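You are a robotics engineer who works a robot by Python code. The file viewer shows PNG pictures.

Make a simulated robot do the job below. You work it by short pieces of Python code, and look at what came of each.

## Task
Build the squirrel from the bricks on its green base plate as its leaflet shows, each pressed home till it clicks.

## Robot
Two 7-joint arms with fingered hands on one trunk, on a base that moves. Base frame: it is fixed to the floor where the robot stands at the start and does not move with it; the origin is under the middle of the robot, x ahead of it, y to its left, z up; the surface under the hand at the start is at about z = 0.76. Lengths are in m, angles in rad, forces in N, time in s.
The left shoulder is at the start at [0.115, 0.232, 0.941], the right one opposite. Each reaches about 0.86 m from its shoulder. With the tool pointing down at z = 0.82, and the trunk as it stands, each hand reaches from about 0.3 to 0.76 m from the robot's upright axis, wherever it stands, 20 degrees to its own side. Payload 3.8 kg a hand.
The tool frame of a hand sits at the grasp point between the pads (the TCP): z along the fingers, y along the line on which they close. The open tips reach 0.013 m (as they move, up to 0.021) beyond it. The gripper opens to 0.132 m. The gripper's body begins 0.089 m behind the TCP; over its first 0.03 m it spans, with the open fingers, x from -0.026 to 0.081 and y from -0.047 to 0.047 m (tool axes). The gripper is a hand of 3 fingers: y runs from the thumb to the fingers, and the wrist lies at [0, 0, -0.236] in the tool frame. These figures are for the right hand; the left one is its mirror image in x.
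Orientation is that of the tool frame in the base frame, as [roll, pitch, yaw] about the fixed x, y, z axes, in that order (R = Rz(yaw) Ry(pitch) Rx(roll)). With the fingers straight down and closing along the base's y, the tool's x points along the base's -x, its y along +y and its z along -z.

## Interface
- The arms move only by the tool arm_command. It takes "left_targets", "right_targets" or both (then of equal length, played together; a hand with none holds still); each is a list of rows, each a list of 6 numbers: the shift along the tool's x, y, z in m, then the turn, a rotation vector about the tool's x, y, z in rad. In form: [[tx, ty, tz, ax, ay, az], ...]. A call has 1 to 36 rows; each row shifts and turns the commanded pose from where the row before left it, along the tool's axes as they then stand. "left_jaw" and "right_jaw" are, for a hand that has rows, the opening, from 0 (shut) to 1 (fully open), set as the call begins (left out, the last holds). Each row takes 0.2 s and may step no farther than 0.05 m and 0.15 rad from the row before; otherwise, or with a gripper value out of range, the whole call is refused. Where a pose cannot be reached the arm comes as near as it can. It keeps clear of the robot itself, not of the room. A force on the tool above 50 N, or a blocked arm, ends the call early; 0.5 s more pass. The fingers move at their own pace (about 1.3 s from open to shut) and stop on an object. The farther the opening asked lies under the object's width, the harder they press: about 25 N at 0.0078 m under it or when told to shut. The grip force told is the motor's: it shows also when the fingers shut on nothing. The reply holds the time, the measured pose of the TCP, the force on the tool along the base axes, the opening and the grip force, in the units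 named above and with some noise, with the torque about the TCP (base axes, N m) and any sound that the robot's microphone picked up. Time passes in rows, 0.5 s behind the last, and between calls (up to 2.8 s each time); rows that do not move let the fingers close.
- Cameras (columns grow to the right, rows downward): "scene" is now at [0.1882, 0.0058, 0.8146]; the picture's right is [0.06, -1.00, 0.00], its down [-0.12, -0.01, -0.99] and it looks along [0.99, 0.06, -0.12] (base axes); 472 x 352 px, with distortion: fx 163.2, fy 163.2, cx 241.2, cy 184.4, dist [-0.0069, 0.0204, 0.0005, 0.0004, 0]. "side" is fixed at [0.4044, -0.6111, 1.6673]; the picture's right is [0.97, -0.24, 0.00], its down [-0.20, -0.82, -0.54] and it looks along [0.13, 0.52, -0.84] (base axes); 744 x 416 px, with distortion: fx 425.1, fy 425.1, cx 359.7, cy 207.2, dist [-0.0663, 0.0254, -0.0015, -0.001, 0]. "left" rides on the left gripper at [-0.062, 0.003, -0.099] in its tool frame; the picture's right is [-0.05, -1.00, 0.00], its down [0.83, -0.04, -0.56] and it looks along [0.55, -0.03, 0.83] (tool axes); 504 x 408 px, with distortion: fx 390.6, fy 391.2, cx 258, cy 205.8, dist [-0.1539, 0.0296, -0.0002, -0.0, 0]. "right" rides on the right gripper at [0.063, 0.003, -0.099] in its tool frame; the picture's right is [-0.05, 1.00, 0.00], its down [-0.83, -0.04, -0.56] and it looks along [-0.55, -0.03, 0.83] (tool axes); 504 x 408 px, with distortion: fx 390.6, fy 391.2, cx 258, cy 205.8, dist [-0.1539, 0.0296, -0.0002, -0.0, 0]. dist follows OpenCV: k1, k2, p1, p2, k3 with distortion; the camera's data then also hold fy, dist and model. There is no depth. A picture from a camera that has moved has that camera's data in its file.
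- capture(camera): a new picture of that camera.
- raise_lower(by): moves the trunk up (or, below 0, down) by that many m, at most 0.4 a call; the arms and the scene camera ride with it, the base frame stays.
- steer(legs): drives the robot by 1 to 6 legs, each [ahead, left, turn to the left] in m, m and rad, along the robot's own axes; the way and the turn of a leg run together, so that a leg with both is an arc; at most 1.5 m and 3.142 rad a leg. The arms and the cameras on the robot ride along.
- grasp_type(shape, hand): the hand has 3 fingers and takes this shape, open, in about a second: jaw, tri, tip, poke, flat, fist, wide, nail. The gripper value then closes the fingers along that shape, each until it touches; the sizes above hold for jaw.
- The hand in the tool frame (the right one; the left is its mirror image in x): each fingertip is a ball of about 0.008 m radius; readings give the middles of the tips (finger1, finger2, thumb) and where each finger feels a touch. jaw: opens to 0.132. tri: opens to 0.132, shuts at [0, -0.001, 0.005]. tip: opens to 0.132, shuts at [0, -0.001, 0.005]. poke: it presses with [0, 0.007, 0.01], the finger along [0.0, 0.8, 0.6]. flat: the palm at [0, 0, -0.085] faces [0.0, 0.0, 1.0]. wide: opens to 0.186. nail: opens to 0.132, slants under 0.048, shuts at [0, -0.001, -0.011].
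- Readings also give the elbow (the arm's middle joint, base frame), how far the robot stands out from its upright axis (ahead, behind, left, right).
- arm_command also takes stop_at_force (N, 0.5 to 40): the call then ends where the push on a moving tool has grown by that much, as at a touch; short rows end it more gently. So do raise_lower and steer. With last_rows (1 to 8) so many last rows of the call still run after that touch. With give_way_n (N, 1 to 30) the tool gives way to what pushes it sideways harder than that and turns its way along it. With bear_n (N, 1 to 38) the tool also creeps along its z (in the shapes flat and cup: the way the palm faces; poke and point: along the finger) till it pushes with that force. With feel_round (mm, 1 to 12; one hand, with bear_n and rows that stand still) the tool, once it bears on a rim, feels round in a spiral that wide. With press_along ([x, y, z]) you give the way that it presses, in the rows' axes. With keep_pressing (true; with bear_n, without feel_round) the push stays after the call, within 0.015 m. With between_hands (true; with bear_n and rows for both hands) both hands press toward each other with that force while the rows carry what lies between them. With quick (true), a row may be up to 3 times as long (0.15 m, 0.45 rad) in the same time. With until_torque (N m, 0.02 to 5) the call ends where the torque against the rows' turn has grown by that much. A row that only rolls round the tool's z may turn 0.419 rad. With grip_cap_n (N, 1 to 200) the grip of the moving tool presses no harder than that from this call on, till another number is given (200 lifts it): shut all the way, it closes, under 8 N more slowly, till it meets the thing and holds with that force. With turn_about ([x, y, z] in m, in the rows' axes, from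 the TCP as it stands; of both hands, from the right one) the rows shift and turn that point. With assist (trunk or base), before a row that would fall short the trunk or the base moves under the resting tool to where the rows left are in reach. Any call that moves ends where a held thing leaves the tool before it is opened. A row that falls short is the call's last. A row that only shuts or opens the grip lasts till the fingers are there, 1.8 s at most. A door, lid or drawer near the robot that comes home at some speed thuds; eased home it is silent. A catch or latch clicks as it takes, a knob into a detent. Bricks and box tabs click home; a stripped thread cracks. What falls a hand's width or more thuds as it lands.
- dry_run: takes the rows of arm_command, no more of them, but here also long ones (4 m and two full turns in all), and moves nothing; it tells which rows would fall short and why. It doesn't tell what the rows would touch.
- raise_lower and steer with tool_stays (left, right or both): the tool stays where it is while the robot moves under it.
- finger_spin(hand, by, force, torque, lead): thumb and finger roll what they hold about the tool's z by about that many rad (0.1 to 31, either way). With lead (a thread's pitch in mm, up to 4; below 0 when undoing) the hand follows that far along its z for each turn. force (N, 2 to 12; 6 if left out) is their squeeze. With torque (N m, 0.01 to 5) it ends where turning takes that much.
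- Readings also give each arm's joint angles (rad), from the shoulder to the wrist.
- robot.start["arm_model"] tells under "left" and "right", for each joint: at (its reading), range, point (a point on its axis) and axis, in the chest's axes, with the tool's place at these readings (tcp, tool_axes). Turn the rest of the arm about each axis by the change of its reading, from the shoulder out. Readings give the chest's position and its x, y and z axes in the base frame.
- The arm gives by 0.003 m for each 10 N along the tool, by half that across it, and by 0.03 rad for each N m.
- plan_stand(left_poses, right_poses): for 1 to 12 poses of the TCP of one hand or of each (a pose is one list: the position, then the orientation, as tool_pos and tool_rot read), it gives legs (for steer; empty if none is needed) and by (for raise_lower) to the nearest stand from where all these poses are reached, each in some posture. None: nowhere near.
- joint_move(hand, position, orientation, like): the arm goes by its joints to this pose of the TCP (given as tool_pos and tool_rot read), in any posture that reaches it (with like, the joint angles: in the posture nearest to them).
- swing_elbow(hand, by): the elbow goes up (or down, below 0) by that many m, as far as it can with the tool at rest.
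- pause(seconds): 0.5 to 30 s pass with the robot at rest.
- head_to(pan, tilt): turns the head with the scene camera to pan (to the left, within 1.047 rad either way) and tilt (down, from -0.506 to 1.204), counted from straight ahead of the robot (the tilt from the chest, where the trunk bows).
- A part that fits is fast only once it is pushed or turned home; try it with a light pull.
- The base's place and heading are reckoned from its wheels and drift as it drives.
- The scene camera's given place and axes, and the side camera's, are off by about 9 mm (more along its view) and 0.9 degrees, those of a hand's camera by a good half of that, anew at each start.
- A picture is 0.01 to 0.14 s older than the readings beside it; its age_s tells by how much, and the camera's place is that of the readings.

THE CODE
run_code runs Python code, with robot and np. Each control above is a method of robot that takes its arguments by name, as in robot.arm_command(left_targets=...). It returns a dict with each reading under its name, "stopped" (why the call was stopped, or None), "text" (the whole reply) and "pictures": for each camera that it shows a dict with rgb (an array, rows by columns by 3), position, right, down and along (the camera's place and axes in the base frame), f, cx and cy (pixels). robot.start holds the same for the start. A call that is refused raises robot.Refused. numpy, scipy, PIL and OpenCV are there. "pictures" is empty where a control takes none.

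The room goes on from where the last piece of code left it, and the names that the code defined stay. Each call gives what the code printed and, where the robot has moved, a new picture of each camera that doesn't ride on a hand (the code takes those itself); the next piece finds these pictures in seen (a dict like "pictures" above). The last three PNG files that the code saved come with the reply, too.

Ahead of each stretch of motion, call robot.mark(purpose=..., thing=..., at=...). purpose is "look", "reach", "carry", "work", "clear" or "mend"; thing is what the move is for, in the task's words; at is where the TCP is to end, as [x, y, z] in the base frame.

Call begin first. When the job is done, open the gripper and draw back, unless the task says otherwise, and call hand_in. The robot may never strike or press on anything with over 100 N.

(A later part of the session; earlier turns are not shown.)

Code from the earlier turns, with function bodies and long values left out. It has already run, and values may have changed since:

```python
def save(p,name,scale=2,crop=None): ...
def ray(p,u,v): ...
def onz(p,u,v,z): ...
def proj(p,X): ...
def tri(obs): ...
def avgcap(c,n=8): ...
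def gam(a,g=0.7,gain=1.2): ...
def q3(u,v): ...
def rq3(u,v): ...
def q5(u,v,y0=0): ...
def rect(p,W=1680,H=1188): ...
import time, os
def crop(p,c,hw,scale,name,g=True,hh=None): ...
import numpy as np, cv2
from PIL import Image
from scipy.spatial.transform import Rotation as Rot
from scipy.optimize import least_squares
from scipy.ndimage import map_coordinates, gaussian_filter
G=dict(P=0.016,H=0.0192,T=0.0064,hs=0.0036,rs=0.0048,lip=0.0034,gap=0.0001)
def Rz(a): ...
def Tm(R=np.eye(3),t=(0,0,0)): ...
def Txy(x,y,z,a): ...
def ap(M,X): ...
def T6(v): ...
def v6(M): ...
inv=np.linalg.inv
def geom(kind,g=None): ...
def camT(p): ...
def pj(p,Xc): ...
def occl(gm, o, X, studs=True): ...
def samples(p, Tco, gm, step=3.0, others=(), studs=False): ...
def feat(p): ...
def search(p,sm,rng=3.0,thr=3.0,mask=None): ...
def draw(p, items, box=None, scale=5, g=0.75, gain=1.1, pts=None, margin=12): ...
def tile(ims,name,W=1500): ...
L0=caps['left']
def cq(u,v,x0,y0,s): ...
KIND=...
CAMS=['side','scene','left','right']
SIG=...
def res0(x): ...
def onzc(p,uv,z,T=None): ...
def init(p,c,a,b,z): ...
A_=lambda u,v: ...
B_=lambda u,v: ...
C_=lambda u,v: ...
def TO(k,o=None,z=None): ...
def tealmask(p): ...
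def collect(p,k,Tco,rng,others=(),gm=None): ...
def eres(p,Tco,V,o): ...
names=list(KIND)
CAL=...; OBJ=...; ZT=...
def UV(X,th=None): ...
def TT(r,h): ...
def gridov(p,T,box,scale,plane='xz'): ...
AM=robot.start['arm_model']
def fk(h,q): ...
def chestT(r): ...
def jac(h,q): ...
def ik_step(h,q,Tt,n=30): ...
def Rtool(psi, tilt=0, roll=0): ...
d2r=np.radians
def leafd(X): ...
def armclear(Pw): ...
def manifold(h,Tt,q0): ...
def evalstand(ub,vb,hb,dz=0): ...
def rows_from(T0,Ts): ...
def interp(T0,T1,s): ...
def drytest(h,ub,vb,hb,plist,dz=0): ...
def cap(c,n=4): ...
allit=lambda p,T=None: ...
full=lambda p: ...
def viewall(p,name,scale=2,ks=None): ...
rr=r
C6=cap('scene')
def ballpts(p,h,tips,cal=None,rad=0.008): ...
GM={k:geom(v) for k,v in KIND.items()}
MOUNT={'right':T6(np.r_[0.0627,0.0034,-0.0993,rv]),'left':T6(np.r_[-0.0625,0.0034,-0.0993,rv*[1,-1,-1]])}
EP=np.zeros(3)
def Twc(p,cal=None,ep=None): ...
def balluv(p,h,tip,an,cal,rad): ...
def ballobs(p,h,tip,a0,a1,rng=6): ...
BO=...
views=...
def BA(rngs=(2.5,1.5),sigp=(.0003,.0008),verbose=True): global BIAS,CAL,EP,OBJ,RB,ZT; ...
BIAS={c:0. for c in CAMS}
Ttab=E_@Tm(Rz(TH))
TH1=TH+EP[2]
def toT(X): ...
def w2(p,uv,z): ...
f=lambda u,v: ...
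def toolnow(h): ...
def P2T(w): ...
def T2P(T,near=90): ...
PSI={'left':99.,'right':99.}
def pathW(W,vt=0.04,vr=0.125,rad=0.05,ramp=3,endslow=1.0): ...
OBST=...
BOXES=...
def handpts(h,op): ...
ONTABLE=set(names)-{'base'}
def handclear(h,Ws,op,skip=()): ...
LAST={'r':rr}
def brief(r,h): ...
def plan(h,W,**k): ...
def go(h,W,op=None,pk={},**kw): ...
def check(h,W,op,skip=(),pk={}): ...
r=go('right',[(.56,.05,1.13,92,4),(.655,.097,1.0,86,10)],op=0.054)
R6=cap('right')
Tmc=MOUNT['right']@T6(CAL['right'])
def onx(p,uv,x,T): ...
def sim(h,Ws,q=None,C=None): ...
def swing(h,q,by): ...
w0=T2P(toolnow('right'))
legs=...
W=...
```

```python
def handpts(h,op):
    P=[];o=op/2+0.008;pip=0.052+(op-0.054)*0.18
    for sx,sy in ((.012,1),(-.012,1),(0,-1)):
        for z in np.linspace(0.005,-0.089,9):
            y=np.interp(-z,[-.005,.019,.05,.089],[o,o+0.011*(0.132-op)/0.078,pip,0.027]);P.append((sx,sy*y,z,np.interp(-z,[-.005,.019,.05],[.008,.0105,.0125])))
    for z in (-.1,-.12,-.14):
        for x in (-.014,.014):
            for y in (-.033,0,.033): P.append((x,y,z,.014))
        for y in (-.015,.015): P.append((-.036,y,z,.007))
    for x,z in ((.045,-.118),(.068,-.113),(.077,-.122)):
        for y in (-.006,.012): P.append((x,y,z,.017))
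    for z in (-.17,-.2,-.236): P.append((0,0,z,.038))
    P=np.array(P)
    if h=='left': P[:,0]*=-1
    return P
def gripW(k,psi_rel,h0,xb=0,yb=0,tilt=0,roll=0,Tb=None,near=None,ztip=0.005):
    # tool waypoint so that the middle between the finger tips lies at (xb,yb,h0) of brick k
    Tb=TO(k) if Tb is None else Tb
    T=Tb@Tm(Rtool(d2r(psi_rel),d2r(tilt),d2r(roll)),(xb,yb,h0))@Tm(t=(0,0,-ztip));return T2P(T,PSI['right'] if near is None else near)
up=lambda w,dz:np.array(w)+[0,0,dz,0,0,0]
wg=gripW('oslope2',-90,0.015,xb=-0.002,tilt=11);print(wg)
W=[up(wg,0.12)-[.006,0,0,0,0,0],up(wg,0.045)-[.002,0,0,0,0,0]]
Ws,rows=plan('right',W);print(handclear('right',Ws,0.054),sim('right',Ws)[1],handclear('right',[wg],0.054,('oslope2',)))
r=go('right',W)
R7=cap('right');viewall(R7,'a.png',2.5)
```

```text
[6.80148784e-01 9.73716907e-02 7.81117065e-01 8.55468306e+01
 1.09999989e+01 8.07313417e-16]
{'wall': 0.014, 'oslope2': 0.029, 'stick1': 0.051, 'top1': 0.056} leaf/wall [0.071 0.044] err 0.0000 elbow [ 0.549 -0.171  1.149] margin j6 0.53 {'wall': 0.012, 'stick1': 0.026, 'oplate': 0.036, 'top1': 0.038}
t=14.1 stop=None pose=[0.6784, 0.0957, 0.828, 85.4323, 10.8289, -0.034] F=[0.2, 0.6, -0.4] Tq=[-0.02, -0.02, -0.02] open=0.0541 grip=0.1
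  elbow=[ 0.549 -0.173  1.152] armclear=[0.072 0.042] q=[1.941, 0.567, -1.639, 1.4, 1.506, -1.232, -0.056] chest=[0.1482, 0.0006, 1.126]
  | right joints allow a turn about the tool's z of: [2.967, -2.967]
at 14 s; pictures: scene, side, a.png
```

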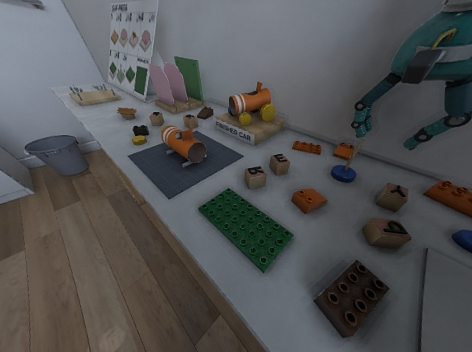

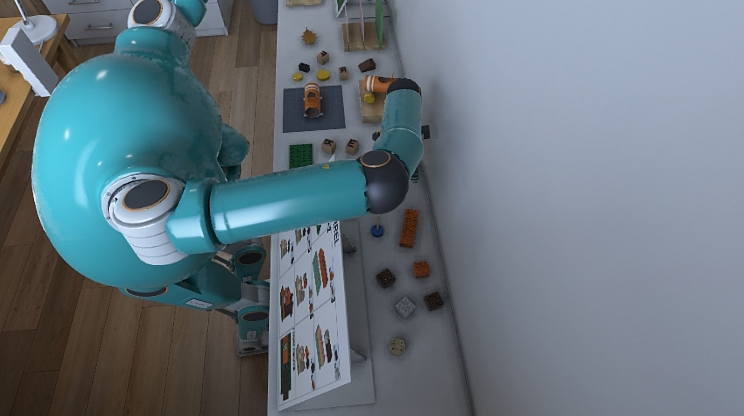

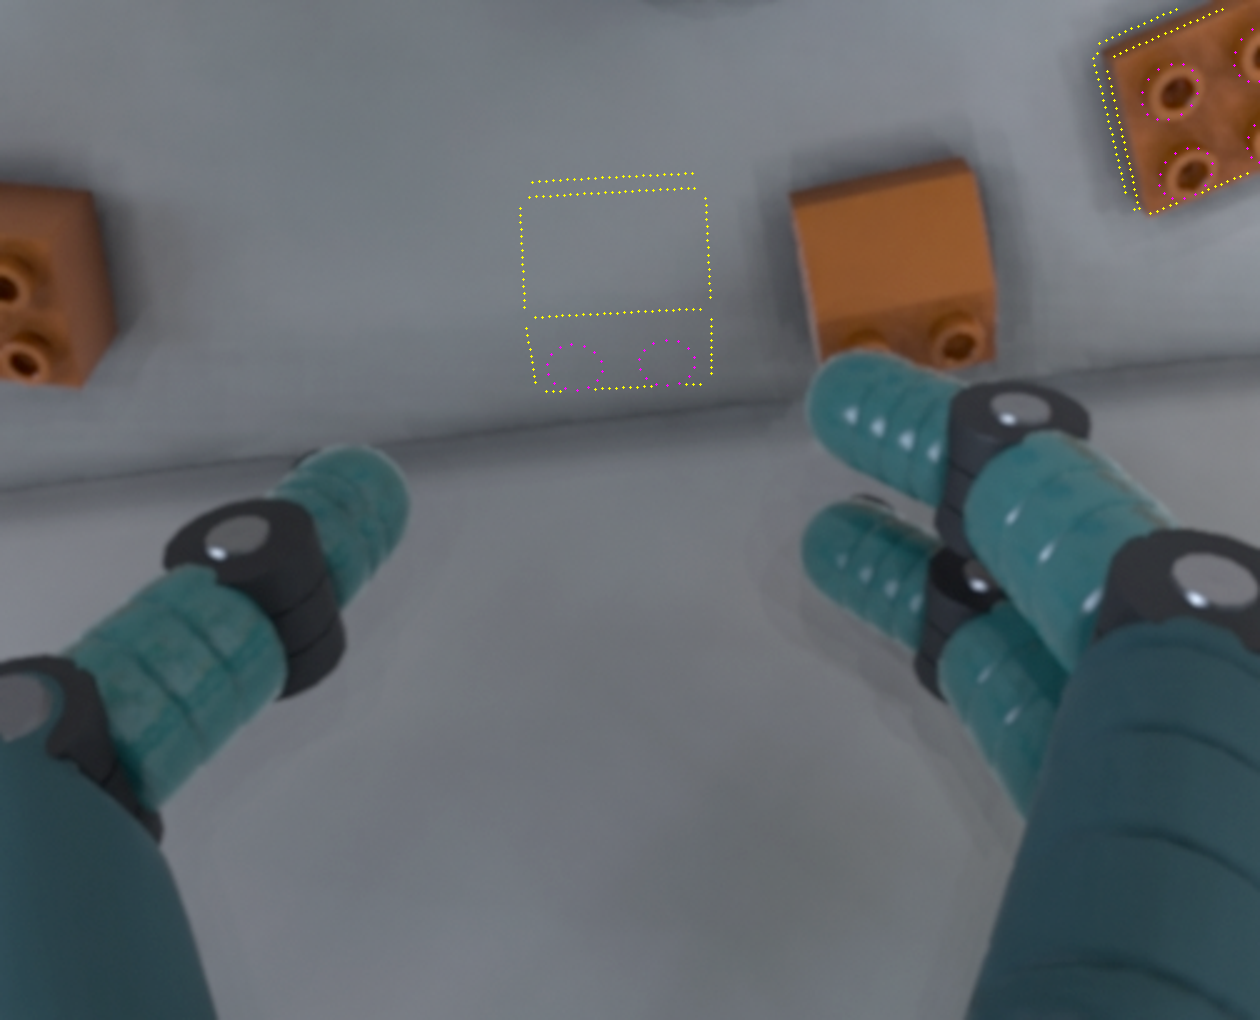

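```python
C7=cap('scene');L7=cap('left');S7=cap('side');S7['ep']=0
def diffim(a,b): 
    A=a['rgb'].astype(float);B=b['rgb'].astype(float);B*=A.mean()/B.mean();return np.clip(np.abs(A-B)*4,0,255).astype(np.uint8)
save(np.concatenate([diffim(C6,C7)[:,:],gam(C7['rgb'])],0),'a.png',2)
def fitobj(k,pics,o0=None,rngs=(6,4,2.5,1.5),gm=None,verbose=True):
    o=np.array(OBJ[k] if o0 is None else o0,float);gm=gm or GM[k]
    for rng in rngs:
        ob=[(p,inv(Twc(p)),collect(p,k,inv(Twc(p))@TO(k,o),rng,gm=gm)) for p in pics];oo=o.copy()
        s=least_squares(lambda x:np.concatenate([eres(p,Tc@TO(k,x),gm['V'],b) for p,Tc,b in ob]+[(x-oo)/[.02,.02,.3 if KIND[k][0]!='round' else 1e-4]]),o,loss='soft_l1',f_scale=0.7,x_scale=[.001,.001,.02]);o=s.x
    if verbose: print(k,'uv',toT([o[0],o[1],0])[:2].round(4),'yaw',np.degrees(o[2]-TH1).round(2),'rms',np.sqrt(np.mean(s.fun**2)).round(2),len(s.fun))
    return o
o0=init(R7,f(897,270),f(900,365),f(880,172),.012);o0[2]=OBJ['oslope2'][2]
o=fitobj('oslope2',[R7],o0);OLD_oslope2=OBJ['oslope2'].copy();OBJ['oslope2']=o
viewall(R7,'b.png',2.5)
```

```text
oslope2 uv [0.684  0.1468] yaw 186.35 rms 0.24 157
at 14 s; pictures: a.png, b.png
```

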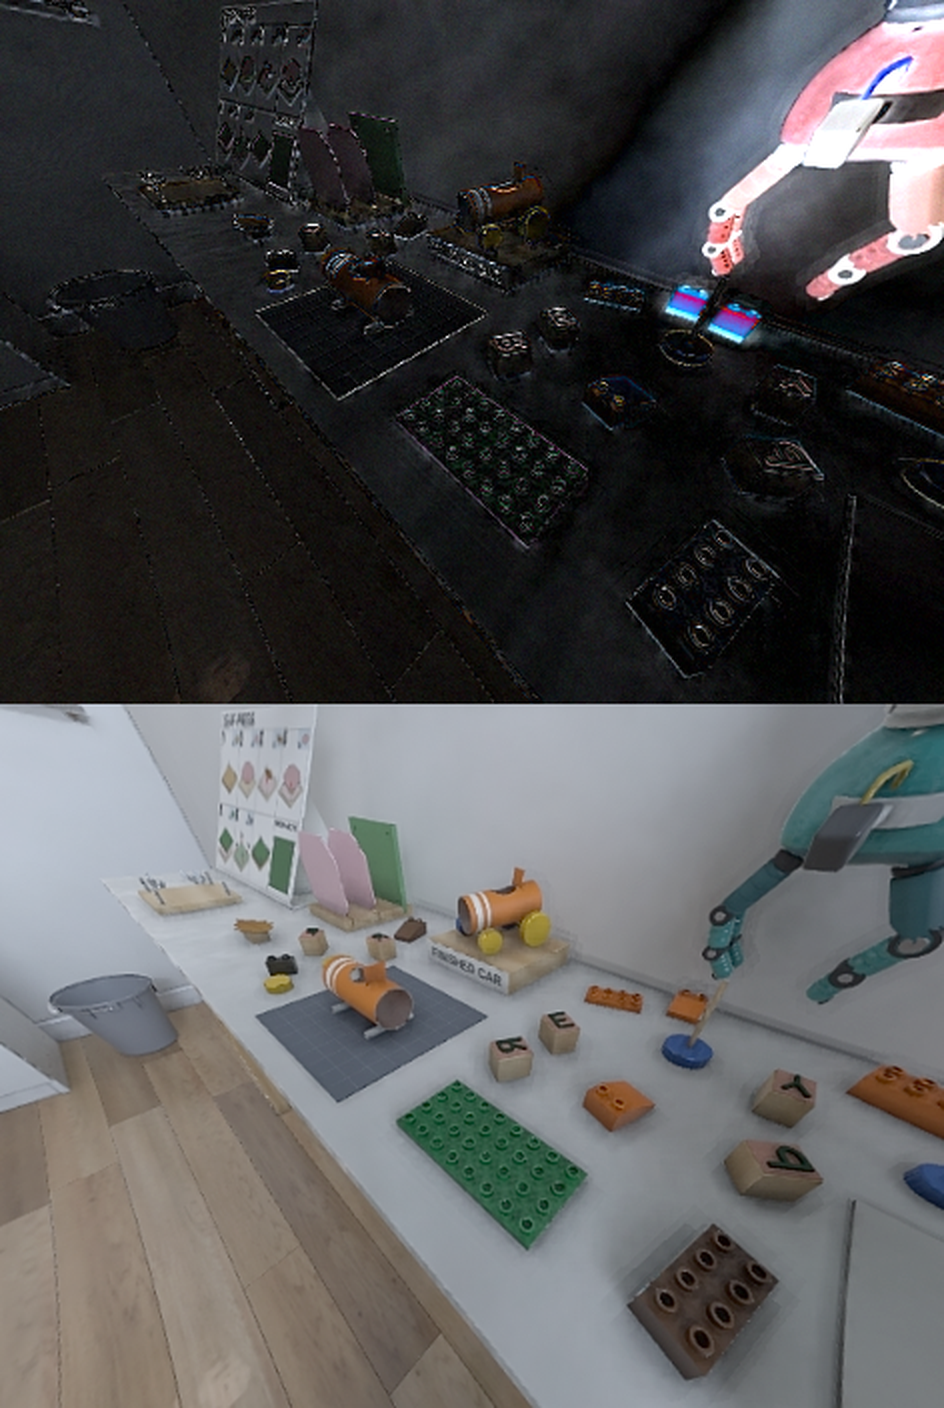

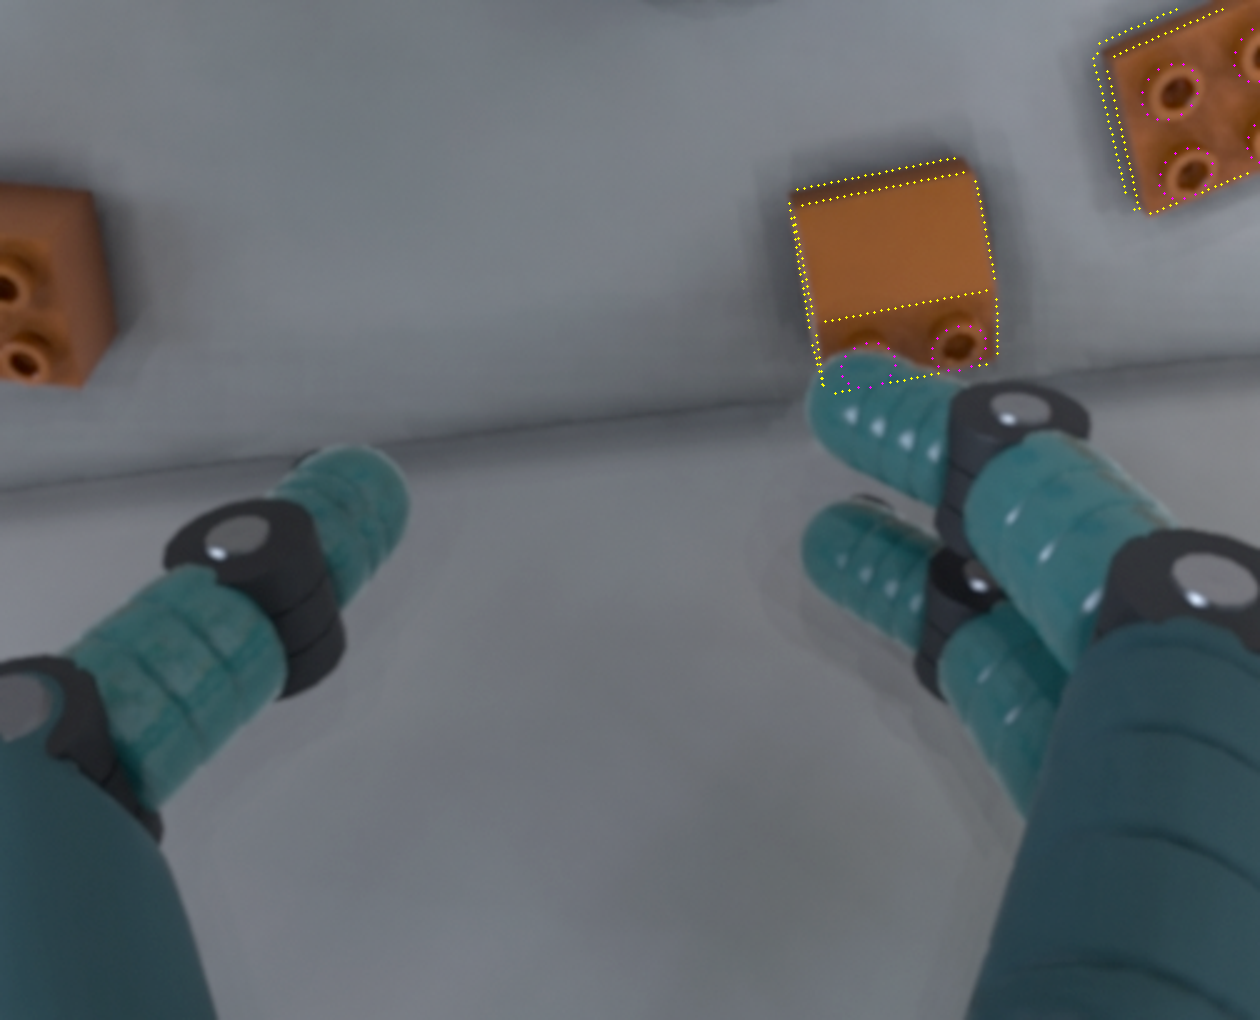

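```python
VW=[]   # (picture,[(object id, brick name, Trel)])
OBJ['oslope2#0']=OLD_oslope2
for p,ks in views: VW.append((p,[(k+'#0' if k=='oslope2' else k,k,np.eye(4)) for k in ks]))
def addview(p,ks): VW.append((p,[(k,k,np.eye(4)) if isinstance(k,str) else k for k in ks]))
addview(R6,[('oslope2#0','oslope2',np.eye(4)),'o2x6','oplate']);addview(R7,['oslope2','o2x6','oplate']);addview(C7,['base','oslope2','oplate','oslope3','br2x4']);addview(L7,['base','oslope3','black'])
def retire(k):
    n=k+'#%d'%sum(q.startswith(k+'#') for q in OBJ);OBJ[n]=OBJ[k].copy()
    for i,(p,its) in enumerate(VW): VW[i]=(p,[(n if a==k else a,b,c) for a,b,c in its])
def projJ(p,Xc,n):
    u=pj(p,Xc);J=np.stack([((pj(p,Xc+1e-6*np.eye(3)[j])-u)*n).sum(1)/1e-6 for j in range(3)],1);return u,J
BALLW=0.2
def BA(rngs=(2.5,1.5,1.5),sigp=(.0003,.0008),verbose=True,fixcal=False):
    global ZT,EP
    ids=list(OBJ);io={k:32+3*i for i,k in enumerate(ids)};n0=32+3*len(ids);N=n0+6*len(VW);ic={c:6*i for i,c in enumerate(CAMS)}
    for p,_ in VW: p.setdefault('dp',np.zeros(6))
    for rng in rngs:
        ob=[]
        for i,(p,its) in enumerate(VW):
            Tc=inv(Twc(p)@T6(p['dp']));al=[(GM[b],Tc@TO(a)@T) for a,b,T in its]
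            for j,(a,b,T) in enumerate(its):
                o=collect(p,b,al[j][1],rng,others=[q for jj,q in enumerate(al) if jj!=j and its[jj][0]==a]+p.get('occ',[]))
                if len(o['w'])<4: continue
                c=pj(p,ap(al[j][1],GM[b]['V'].mean(0)[None]))[0];o['sg']=np.sign(((o['u']-c)*o['n']).sum(1))*(o['nv']==1);o['X']=ap(T,o['X']);o['w']=o['w']*min(1,np.sqrt(150/len(o['w'])));ob.append((i,p,a,o))
        for it in range(3):
            H=np.zeros((N,N));g=np.zeros(N);cost=0;cnt=0
            def add(idx,J,r,w):
                H[np.ix_(idx,idx)]+=(J*w[:,None]).T@J;g[idx]+=J.T@(w*r)
            def prior(idx,r,s): add(np.array(idx),np.eye(len(idx)),np.array(r,float),1/np.array(s,float)**2)
            for c in CAMS: prior(range(ic[c],ic[c]+6),CAL[c]*(not fixcal),np.array(SIG[c])*(1e-4 if fixcal else 1));prior([28+CAMS.index(c)],[BIAS[c]],[.3])
            prior([25,26,27],EP,[.003,.003,.005]);prior([24],[0],[1e-7 if fixcal else .01])
            for k in ids: prior(range(io[k],io[k]+3),[0,0,0],[.02,.02,1e-5 if k.startswith('tan') else .2])
            for i,(p,_) in enumerate(VW): prior(range(n0+6*i,n0+6*i+6),p['dp'],[sigp[0]]*3+[sigp[1]]*3)
            for i,p,a,o in ob:
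                Tw=Twc(p)@T6(p['dp']);Xw=ap(TO(a),o['X']);Xc=ap(inv(Tw),Xw);u,J=projJ(p,Xc,o['n']);r=((u-o['m'])*o['n']).sum(1)+BIAS[p['cam']]*o['sg']
                Jc=np.c_[-J,-np.cross(Xc,J)];Jw=J@Tw[:3,:3].T;d=Xw[:,:2]-OBJ[a][:2];Jo=np.c_[Jw[:,:2],Jw[:,1]*d[:,0]-Jw[:,0]*d[:,1]]
                Je=-np.c_[Jw[:,:2],Jw[:,1]*Xw[:,0]-Jw[:,0]*Xw[:,1]]*(p.get('ep',1)==0)
                idx=np.r_[ic[p['cam']]+np.arange(6),n0+6*i+np.arange(6),io[a]+np.arange(3),24,25,26,27,28+CAMS.index(p['cam'])]
                w=o['w']**2/1.2**2/(1+(r/0.7)**2);add(idx,np.c_[Jc,Jc,Jo,Jw[:,2],Je,o['sg']],r,w);cost+=(w*r*r).sum();cnt+=w.sum()
            for b in BO:
                fn=lambda c:((balluv(b['p'],b['h'],b['tip'],b['an'],c,0.008)[0]-b['m'])*b['n']).sum(1);r=fn(CAL[b['h']]);J=np.stack([(fn(CAL[b['h']]+1e-6*np.eye(6)[j])-r)/1e-6 for j in range(6)],1)
                add(ic[b['h']]+np.arange(6),J,r,b['w']**2*BALLW**2/(1+(r/2)**2))
            dx=-np.linalg.solve(H,g)
            for c in CAMS: CAL[c]=CAL[c]+dx[ic[c]:ic[c]+6];BIAS[c]+=dx[28+CAMS.index(c)]
            ZT+=dx[24];EP=EP+dx[25:28]
            for k in ids: OBJ[k]=OBJ[k]+dx[io[k]:io[k]+3]
            for i,(p,_) in enumerate(VW): p['dp']=p['dp']+dx[n0+6*i:n0+6*i+6]
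    if verbose:
        print('rms',np.sqrt(cost/cnt).round(3),'ZT',ZT.round(5),'EP',EP.round(4),{c:round(float(b),2) for c,b in BIAS.items()});print({c:(v*1000).round(1).tolist() for c,v in CAL.items()})
        sd=np.sqrt(np.diag(inv(H)));print('sd',(sd[12:25]*1000).round(2));print('dp',[(p['cam'][0],(p['dp']*1000).round(1).tolist()) for p,_ in VW[-4:]])
t0=time.time();BA((4,2.5,1.5));print(time.time()-t0)
def show(k): print(k,toT([*OBJ[k][:2],0])[:2].round(4),np.degrees(OBJ[k][2]-TH1).round(2))
show('oslope2');show('base');show('oplate')
print('wall',[w2(R7,f(*q),ZT) for q in ((100,478),(650,415),(1200,362))])
wg=gripW('oslope2',-90,0.015,xb=-0.002,tilt=12.5);print(wg.round(4))
W=[up(wg,0.04)-[.002,0,0,0,0,0],wg]
Ws,rows=plan('right',W,rad=0.02,vt=0.025);print(len(rows),handclear('right',Ws,0.054,('oslope2',)),handclear('right',Ws[:-3],0.054),sim('right',Ws)[1])
viewall(R7,'b.png',2.5)
```

```text
rms 0.249 ZT 0.76075 EP [ 0.0005  0.0004 -0.0005] {'side': -0.05, 'scene': -0.19, 'left': -0.1, 'right': -0.18}
{'side': [-1.7, -0.0, 4.0, -2.0, -4.6, 2.2], 'scene': [5.0, -0.8, -3.2, 4.1, 3.9, -18.0], 'left': [0.8, -0.5, -5.3, 6.8, -6.4, -1.0], 'right': [2.7, -1.4, -13.4, 5.4, 8.8, -1.0]}
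sd [0.6  0.66 0.8  1.66 1.63 1.73 0.64 0.56 0.66 1.24 1.25 1.64 0.68]
dp [('r', [-0.1, 0.1, 0.0, -0.3, -0.3, -0.1]), ('r', [0.0, -0.1, -0.0, 0.1, 0.1, 0.1]), ('s', [-0.0, -0.0, 0.0, 0.0, -0.1, 0.0]), ('l', [-0.0, 0.0, 0.0, -0.2, -0.1, -0.0])]
2.874171018600464
oslope2 [0.6841 0.146 ] 186.15
base [0.3933 0.1831] 89.6
oplate [0.6521 0.2174] 111.6
wall [array([ 0.717, -0.03 ]), array([0.717, 0.098]), array([0.718, 0.217])]
[ 0.6851  0.1461  0.7806 96.1517 12.5     0.    ]
7 {'oplate': -0.0, 'wall': 0.01, 'stick1': 0.023, 'top1': 0.054} {'wall': 0.012, 'oslope2': 0.016, 'oplate': 0.026, 'stick1': 0.053} leaf/wall [0.041 0.042] err 0.0000 elbow [ 0.541 -0.125  1.114] margin j6 0.78
at 14 s; pictures: b.png
```

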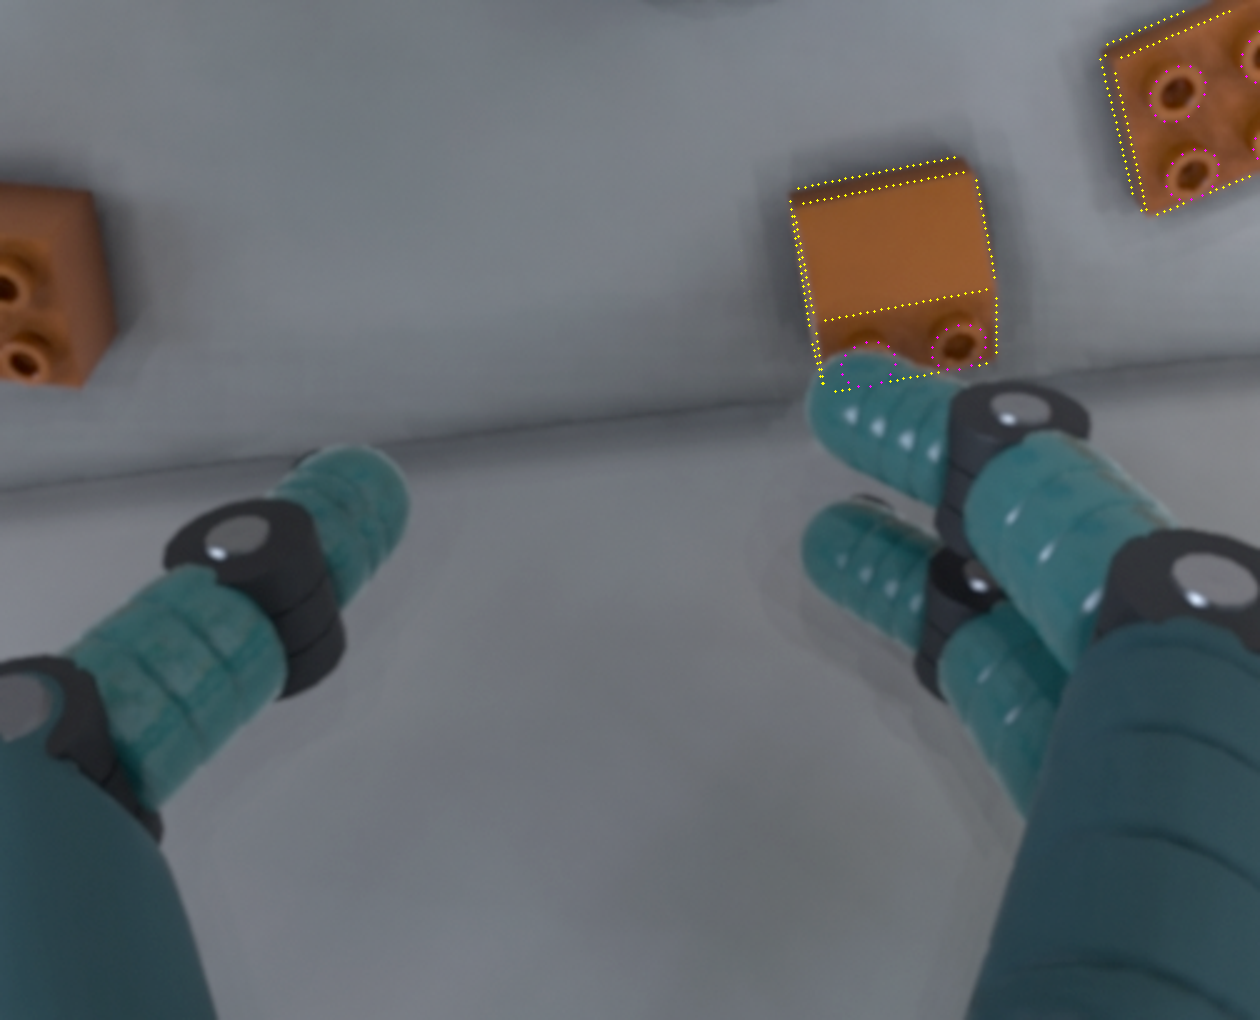

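```python
robot.mark(purpose='reach',thing='orange 2x2 slope brick',at=P2T(wg)[:3,3].round(3).tolist())
W=[up(wg,0.04)-[.002,0,0,0,0,0],wg]
Ws,rows=plan('right',W,rad=0.018,vt=0.02,endslow=1.3);print(len(rows),handclear('right',Ws,0.044,('oslope2',)))
r=go('right',W,op=0.044,pk=dict(rad=0.018,vt=0.02,endslow=1.3))
R8=cap('right');print(T2P(toolnow('right')).round(4),wg.round(4));fitobj('oslope2',[R8]);viewall(R8,'a.png',2.5)
```

```text
8 {'oplate': 0.005, 'wall': 0.01, 'stick1': 0.023, 'top1': 0.053}
t=16.2 stop=None pose=[0.6855, 0.1459, 0.7802, 96.0893, 12.5478, 0.1485] F=[0.6, -0.1, -0.2] Tq=[0.0, -0.02, 0.0] open=0.0437 grip=0.0
  elbow=[ 0.539 -0.12   1.115] armclear=[0.041 0.042] q=[1.876, 0.386, -1.662, 1.185, 1.456, -1.148, -0.253] chest=[0.1474, 0.0011, 1.1261]
  | right joints allow a turn about the tool's z of: [3.316, -2.618]
[ 0.6849  0.1462  0.7803 96.153  12.5216  0.1751] [ 0.6851  0.1461  0.7806 96.1517 12.5     0.    ]
oslope2 uv [0.6838 0.1454] yaw 187.37 rms 0.4 175
at 16 s; pictures: scene, side, a.png
```

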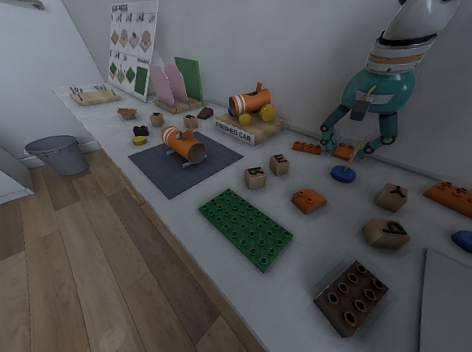

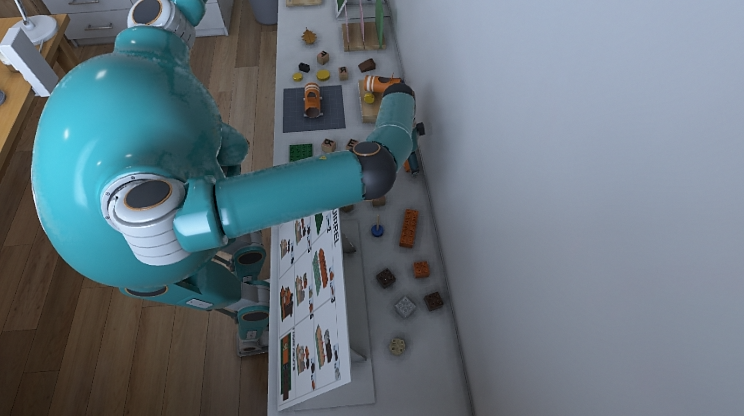

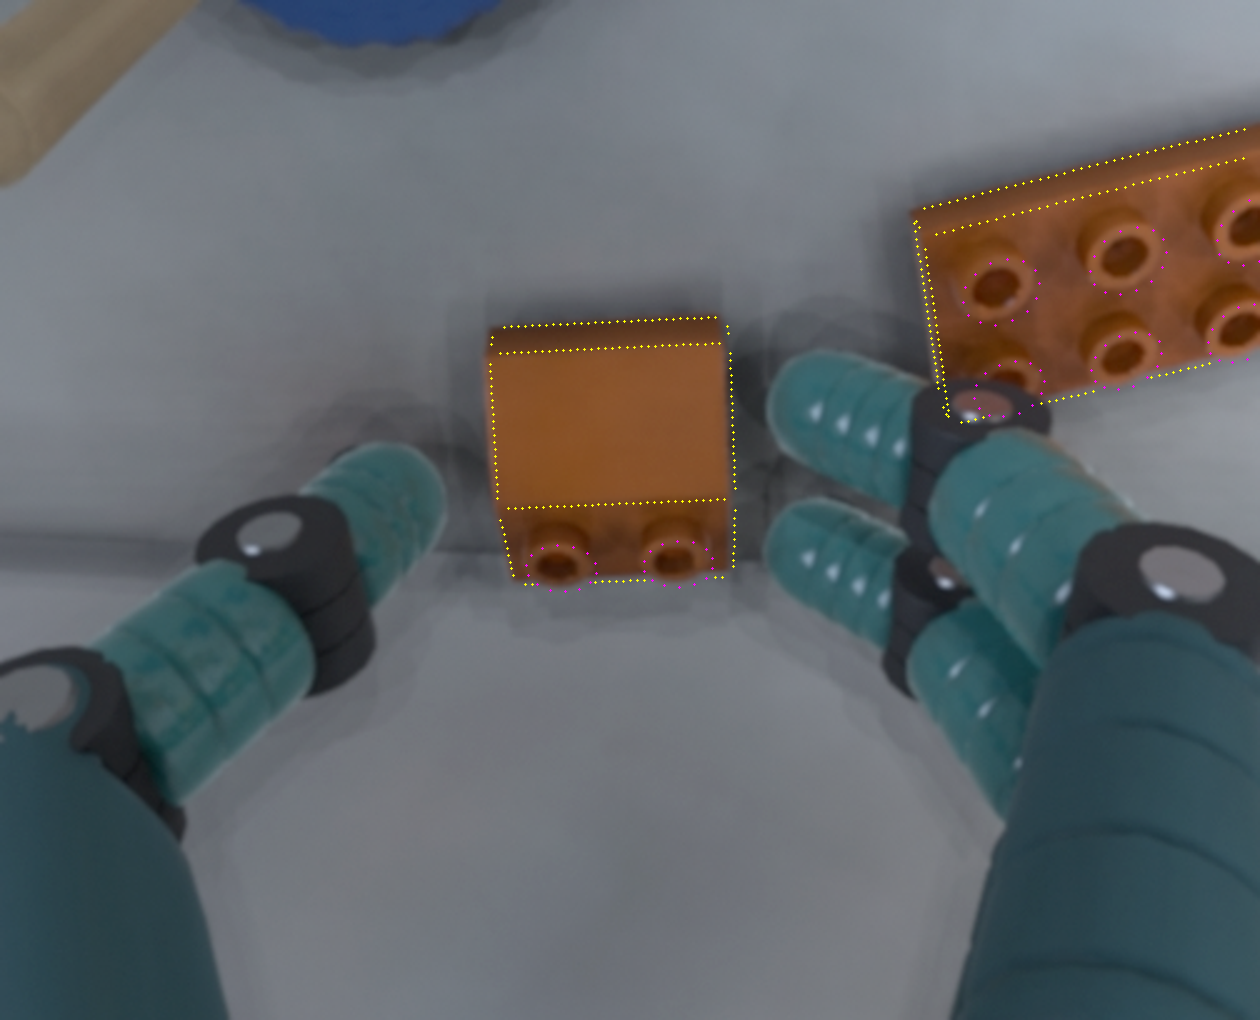

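```python
addview(R8,['oslope2','oplate']);BA((3,1.5));show('oslope2')
def hold(h,n=1,op=None,**kw):
    if op is not None: kw[h+'_jaw']=float(np.clip(op/0.132,0,1))
    r=robot.arm_command(**{h+'_targets':[[0.]*6]*n},**kw);brief(r,h);return r
r=hold('right',1,op=0.023)
print(r['right_fingertips'])
R9=cap('right');print(T2P(toolnow('right')).round(4));fitobj('oslope2',[R9]);viewall(R9,'a.png',2.5)
```

```text
rms 0.258 ZT 0.76039 EP [ 0.0004  0.0004 -0.0005] {'side': -0.04, 'scene': -0.18, 'left': -0.09, 'right': -0.18}
{'side': [-1.4, 0.1, 3.6, -2.0, -4.7, 2.2], 'scene': [5.1, -0.6, -3.0, 4.1, 3.8, -18.0], 'left': [0.8, -0.6, -5.3, 6.9, -6.5, -1.1], 'right': [2.3, -1.0, -13.2, 6.1, 9.3, -0.8]}
sd [0.61 0.65 0.81 1.66 1.64 1.73 0.64 0.56 0.64 1.11 1.14 1.6  0.65]
dp [('r', [-0.3, -0.1, 0.0, 0.1, -0.3, 0.1]), ('s', [-0.0, -0.0, 0.0, 0.0, -0.0, 0.1]), ('l', [-0.0, 0.1, 0.0, -0.2, -0.1, -0.0]), ('r', [0.2, 0.1, -0.1, -0.2, 0.2, 0.1])]
oslope2 [0.6845 0.1454] 186.7
t=17.5 stop=None pose=[0.6846, 0.145, 0.7814, 96.0893, 12.5478, 0.1485] F=[0.6, 0.1, 0.3] Tq=[0.0, 0.01, -0.01] open=0.0284 grip=18.5
  elbow=[ 0.541 -0.122  1.113] armclear=[0.041 0.043] q=[1.876, 0.386, -1.662, 1.187, 1.456, -1.148, -0.253] chest=[0.1473, 0.0011, 1.1261]
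  | left_mean force: [-0.05, 0.04, -0.33]
  | right_mean force: [-0.08, -0.07, 0.07]
  | right_touch: [[0.0103, 0.0168, 0.0075], [-0.0104, 0.0164, 0.005], [0.0001, -0.015, 0.003]]
  | right joints allow a turn about the tool's z of: [3.316, -2.618]
[[0.0117, 0.0218, 0.0054], [-0.0124, 0.0217, 0.0047], [0.0004, -0.0221, 0.0031]]
[ 0.6851  0.1464  0.7816 96.0053 12.5434  0.1634]
oslope2 uv [0.6858 0.1449] yaw 186.89 rms 0.24 150
at 17 s; pictures: scene, side, a.png
```

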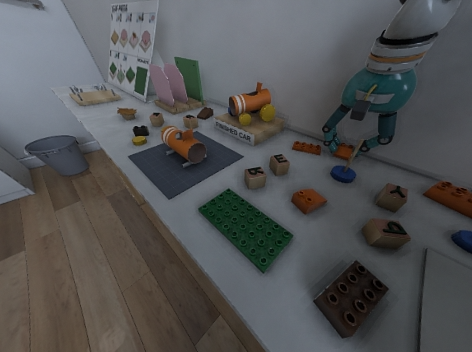

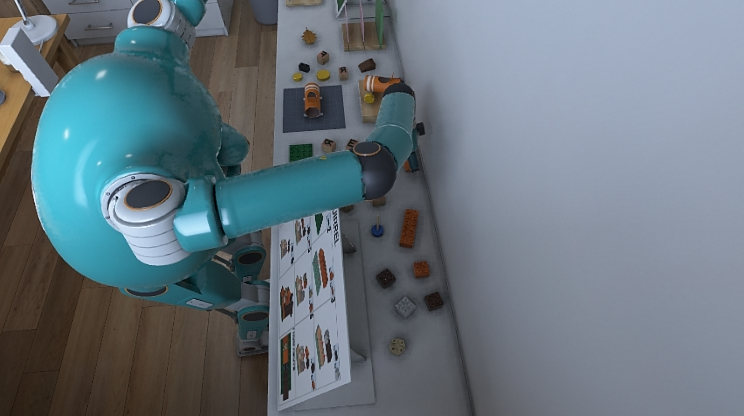

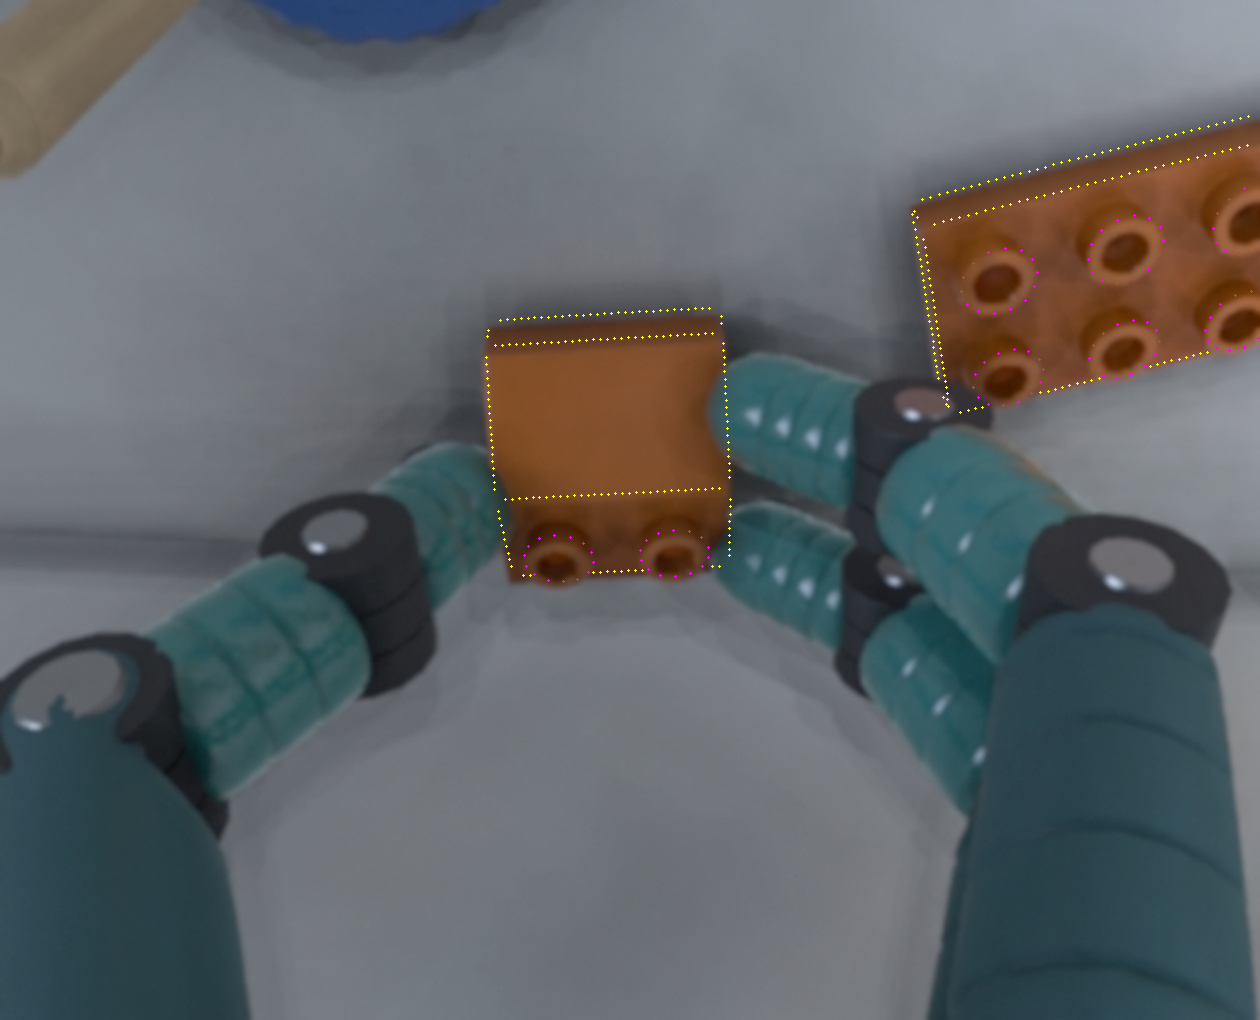

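```python
G['ri']=0.0029
def holes(p,Tco,gm,rng,others=(),minr=2.6):
    an=np.arange(14)*2*np.pi/14;D=np.c_[np.cos(an),np.sin(an),0*an];o=inv(Tco)[:3,3]
    Cc=np.repeat(gm['st']+[0,0,G['hs']],14,0);DD=np.tile(D,(len(gm['st']),1));X=Cc+G['ri']*DD;Xc=ap(Tco,X)
    ok=(Xc[:,2]>0.02)&(np.hypot(Xc[:,0],Xc[:,1])/np.abs(Xc[:,2])<1.6)
    for g2,T2 in others:
        M=inv(T2)@Tco;ok&=~occl(g2,inv(T2)[:3,3],ap(M,Cc+0.0042*DD+[0,0,.0003]))&~occl(g2,inv(T2)[:3,3],ap(M,X+[0,0,.0003]))
    u=pj(p,Xc);c=pj(p,ap(Tco,Cc));t=pj(p,ap(Tco,X+1e-4*np.c_[-DD[:,1],DD[:,0],DD[:,2]]))-u;t/=np.linalg.norm(t,axis=1,keepdims=True);n=np.c_[-t[:,1],t[:,0]];n*=np.sign(((u-c)*n).sum(1))[:,None]
    rad=np.linalg.norm(u-c,axis=1).reshape(-1,14).min(1);ok&=np.repeat(rad>minr,14);h,w=p['rgb'].shape[:2];ok&=(u[:,0]>4)&(u[:,0]<w-5)&(u[:,1]>4)&(u[:,1]<h-5)
    if p.get('mask') is not None: ok&=map_coordinates(p['mask'].astype(float),[u[:,1],u[:,0]],order=1,mode='nearest')<0.1
    X,u,n,DD=X[ok],u[ok],n[ok],DD[ok]
    if len(u)==0: return dict(X=X,u=u,n=n,m=u,w=np.zeros(0),nv=np.zeros(0),D=DD)
    F=np.log(feat(p).mean(2)+8);ts=np.arange(-rng-0.75,rng+0.76,0.25);Q=u[:,None]+ts[None,:,None]*n[:,None];pr=map_coordinates(F,[Q[...,1],Q[...,0]],order=1,mode='nearest')
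    g=gaussian_filter(pr[:,4:]-pr[:,:-4],(0,1.0),mode='nearest');tt=ts[2:-2];pk=np.zeros_like(g);pk[:,1:-1]=g[:,1:-1]*((g[:,1:-1]>=g[:,2:])&(g[:,1:-1]>g[:,:-2]))
    k=(pk*np.exp(-0.5*(tt/rng)**2)).argmax(1);ar=np.arange(len(u));kk=np.clip(k,1,len(tt)-2);a,b,c=g[ar,kk-1],g[ar,kk],g[ar,kk+1];off=tt[kk]+0.25*np.clip(0.5*(a-c)/(a-2*b+c-1e-9),-1,1)
    w=np.clip((pk[ar,k]-0.02)/0.08,0,1)*0.6;ok=w>0.02
    return dict(X=X[ok],u=u[ok],n=n[ok],m=(u+n*off[:,None])[ok],w=w[ok],nv=np.full(ok.sum(),3),D=DD[ok])
def collect(p,k,Tco,rng,others=(),gm=None,useholes=True):
    gm=gm or GM[k];sm=samples(p,Tco,gm,step=2.5,others=others);off,w=search(p,sm,rng);w=w*np.where(sm['nv']==2,0.5,1)
    ok=w>0.02;o={q:sm[q][ok] for q in('X','u','n','nv')};o['m']=o['u']+o['n']*off[ok,None];o['w']=w[ok]
    if useholes and rng<=4.5:
        hh=holes(p,Tco,gm,min(rng,3),others);o={q:np.concatenate([o[q],hh[q]]) for q in o}
    return o
def eres(p,Tco,V,o): return ((pj(p,ap(Tco,o['X']))-o['m'])*o['n']).sum(1)*o['w']
# stud geometry from close pictures
for p,k in ((R8,'oplate'),(R8,'oslope2'),(R7,'oplate'),(L0,'base'),(R6,'o2x6'),(C7,'br2x4')):
    Tc=inv(Twc(p)@T6(p['dp']))@TO(k);hh=holes(p,Tc,GM[k],2.5,minr=2)
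    s=least_squares(lambda x:((pj(p,ap(Tc,hh['X']+x[0]*1e-3*hh['D']+[0,0,x[1]*1e-3]))-hh['m'])*hh['n']).sum(1)*hh['w'],[0,0],loss='soft_l1');print(k,len(hh['w']),s.x.round(2),np.sqrt(np.mean(s.fun**2)).round(2))
def fit_inhand(p,k,T0,sig=(.0015,.0015,.0015,.015,.015,.03),rngs=(5,3,2,1.5),others=(),verbose=True):
    # T0: camera<-brick prior
    x=np.zeros(6);gm=GM[k];c=Tm(t=(0,0,gm['h']*.7));M=lambda x:T0@c@T6(x)@inv(c)
    for rng in rngs:
        o=collect(p,k,M(x),rng,others=others)
        cc=pj(p,ap(M(x),gm['V'].mean(0)[None]))[0];sg=np.sign(((o['u']-cc)*o['n']).sum(1))*(o['nv']==1)*o['w']*BIAS[p['cam']]
        s=least_squares(lambda x:np.r_[(eres(p,M(x),None,o)+sg)/1.2,x/sig],x,loss='soft_l1',f_scale=0.7,x_scale=[.001]*3+[.02]*3);x=s.x
    if verbose: print('in hand',k,'shift mm',(x[:3]*1000).round(2),'turn deg',np.degrees(x[3:]).round(2),'rms',np.sqrt(np.mean(s.fun[:-6]**2)).round(2),len(s.fun))
    return M(x)
Tcb0=inv(Twc(R8)@T6(R8['dp']))@TO('oslope2')
Tcb=fit_inhand(R9,'oslope2',Tcb0)
def TMC(h): return MOUNT[h]@T6(CAL[h])
print('brick in tool',v6(TMC('right')@Tcb).round(4))
tile([draw(R9,[(GM['oslope2'],Tcb)],scale=6)],'a.png')
```

```text
oplate 65 [-0.17 -0.41] 0.65
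oslope2 28 [-0.2   0.15] 0.24
oplate 28 [-0.3  -0.54] 0.55
base 202 [-0.38  0.41] 0.11
o2x6 168 [-0.83  0.7 ] 0.17
br2x4 112 [-0.28 -0.11] 0.12
in hand oslope2 shift mm [0.25 0.27 0.42] turn deg [ 0.46 -0.49 -0.11] rms 0.2 194
brick in tool [ 5.100e-03 -1.300e-03  1.900e-02 -3.117e+00  1.380e-02  3.556e-01]
at 17 s; pictures: a.png
```

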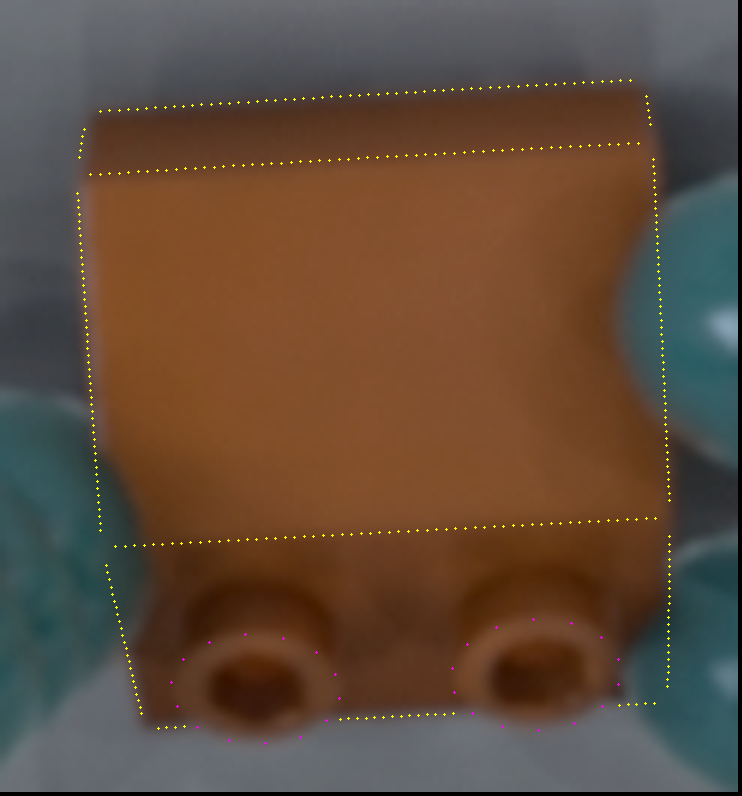

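```python
G.update(ri=0.0027,hs=0.0043)
H_,T_=G['H'],G['T']
def slot(c0,c1,z,yaw=0): return Txy((3.5-(c0+c1)/2)*0.016,0,T_+z,yaw)
SLOT=dict(oslope2=slot(0,1,0),o2x6=slot(2,7,0),white=slot(2,3,H_),br2x4=slot(4,7,H_),br1=slot(6,7,2*H_),oplate=slot(1,4,2*H_),tan=slot(1,2,2*H_+T_),o2x2=slot(3,4,2*H_+T_),
   br2=slot(6,7,3*H_),oslope3=slot(2,4,3*H_+T_),bslope=slot(6,8,4*H_,np.pi),black=slot(4,4,4*H_+T_))
BUILT=[]
def modelits(): return [('base','base',np.eye(4))]+[('base',k,SLOT[k]) for k in BUILT]
def fingermask(p,h,op):
    P=handpts(h,op)[:27];Xc=ap(inv(TMC(h)),P[:,:3]);m=np.zeros(p['rgb'].shape[:2],np.uint8)
    for j in range(3):
        for i in range(8):
            for t in (0,.33,.66):
                X=Xc[9*j+i]*(1-t)+Xc[9*j+i+1]*t;rd=P[9*j+i,3]*(1-t)+P[9*j+i+1,3]*t
                if np.hypot(X[0],X[1])/X[2]>1.1: continue
                q=pj(p,X[None])[0];cv2.circle(m,(int(q[0]),int(q[1])),int(rd*(1.0 if i<1 else 1.3)/np.linalg.norm(X)*p['f']+4),1,-1)
    return m>0
def hcap(h,n=4):
    p=cap(h,n);p['mask']|=fingermask(p,h,LAST['r'][h+'_opening']);return p
HELD={}
def placeW(h,k,dz=0,near=None,dxy=(0,0)):
    Ttb=TMC(h)@HELD[h];T=TO('base')@Tm(t=(dxy[0],dxy[1],dz))@SLOT[k]@inv(Ttb);return T2P(T,PSI[h] if near is None else near)
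HELD['right']=Tcb;ONTABLE.discard('oslope2')
wp=placeW('right','oslope2',near=0);print(wp.round(4),handclear('right',[wp],0.03))
w0=T2P(toolnow('right'))
W=[up(w0,0.10)-[.012,0,0,0,0,0],np.r_[wp[:2]+[.01,0],0.885,wp[3:]],up(wp,0.03)]
Ws,rows=plan('right',W);print(len(rows),handclear('right',Ws,0.03),sim('right',Ws)[1])
robot.mark(purpose='carry',thing='orange 2x2 slope brick',at=P2T(wp)[:3,3].round(3).tolist())
r=go('right',W,**{'right_jaw':0.0})
R10=hcap('right');C10=cap('scene');L10=cap('left')
Tcb=fit_inhand(R10,'oslope2',HELD['right'])
Image.fromarray(draw(R10,[(GM['oslope2'],Tcb),(GM['base'],inv(Twc(R10))@TO('base'))],box=full(R10),scale=2.5)).save('a.png')
```

```text
[ 0.3948  0.2304  0.7864 -0.9344 13.0155 -0.3115] {'R': 0.012, 'carC': 0.037, 'carB': 0.064, 'E': 0.07}
20 {'wall': 0.011, 'oplate': 0.013, 'R': 0.028, 'stick1': 0.031} leaf/wall [0.045 0.044] err 0.0000 elbow [0.471 0.011 1.144] margin j2 0.36
t=22.0 stop=None pose=[0.3941, 0.2325, 0.8139, -0.8552, 12.9488, -0.4923] F=[-0.2, 0.0, -0.1] Tq=[0.01, 0.0, 0.0] open=0.0241 grip=17.2
  elbow=[0.471 0.013 1.143] armclear=[0.067 0.198] q=[2.08, -0.052, -1.618, 1.337, 1.766, -1.445, 1.944] chest=[0.1475, 0.0011, 1.1259]
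  | right_touch: [[0.0073, 0.0168, 0.0144], [-0.0092, 0.016, 0.0089], [-0.0003, -0.0115, 0.005]]
  | right joints allow a turn about the tool's z of: [1.047, -4.887]
in hand oslope2 shift mm [1.08 0.31 0.03] turn deg [-0.21 -0.26 -0.91] rms 0.36 38
at 22 s; pictures: scene, side, a.png
```

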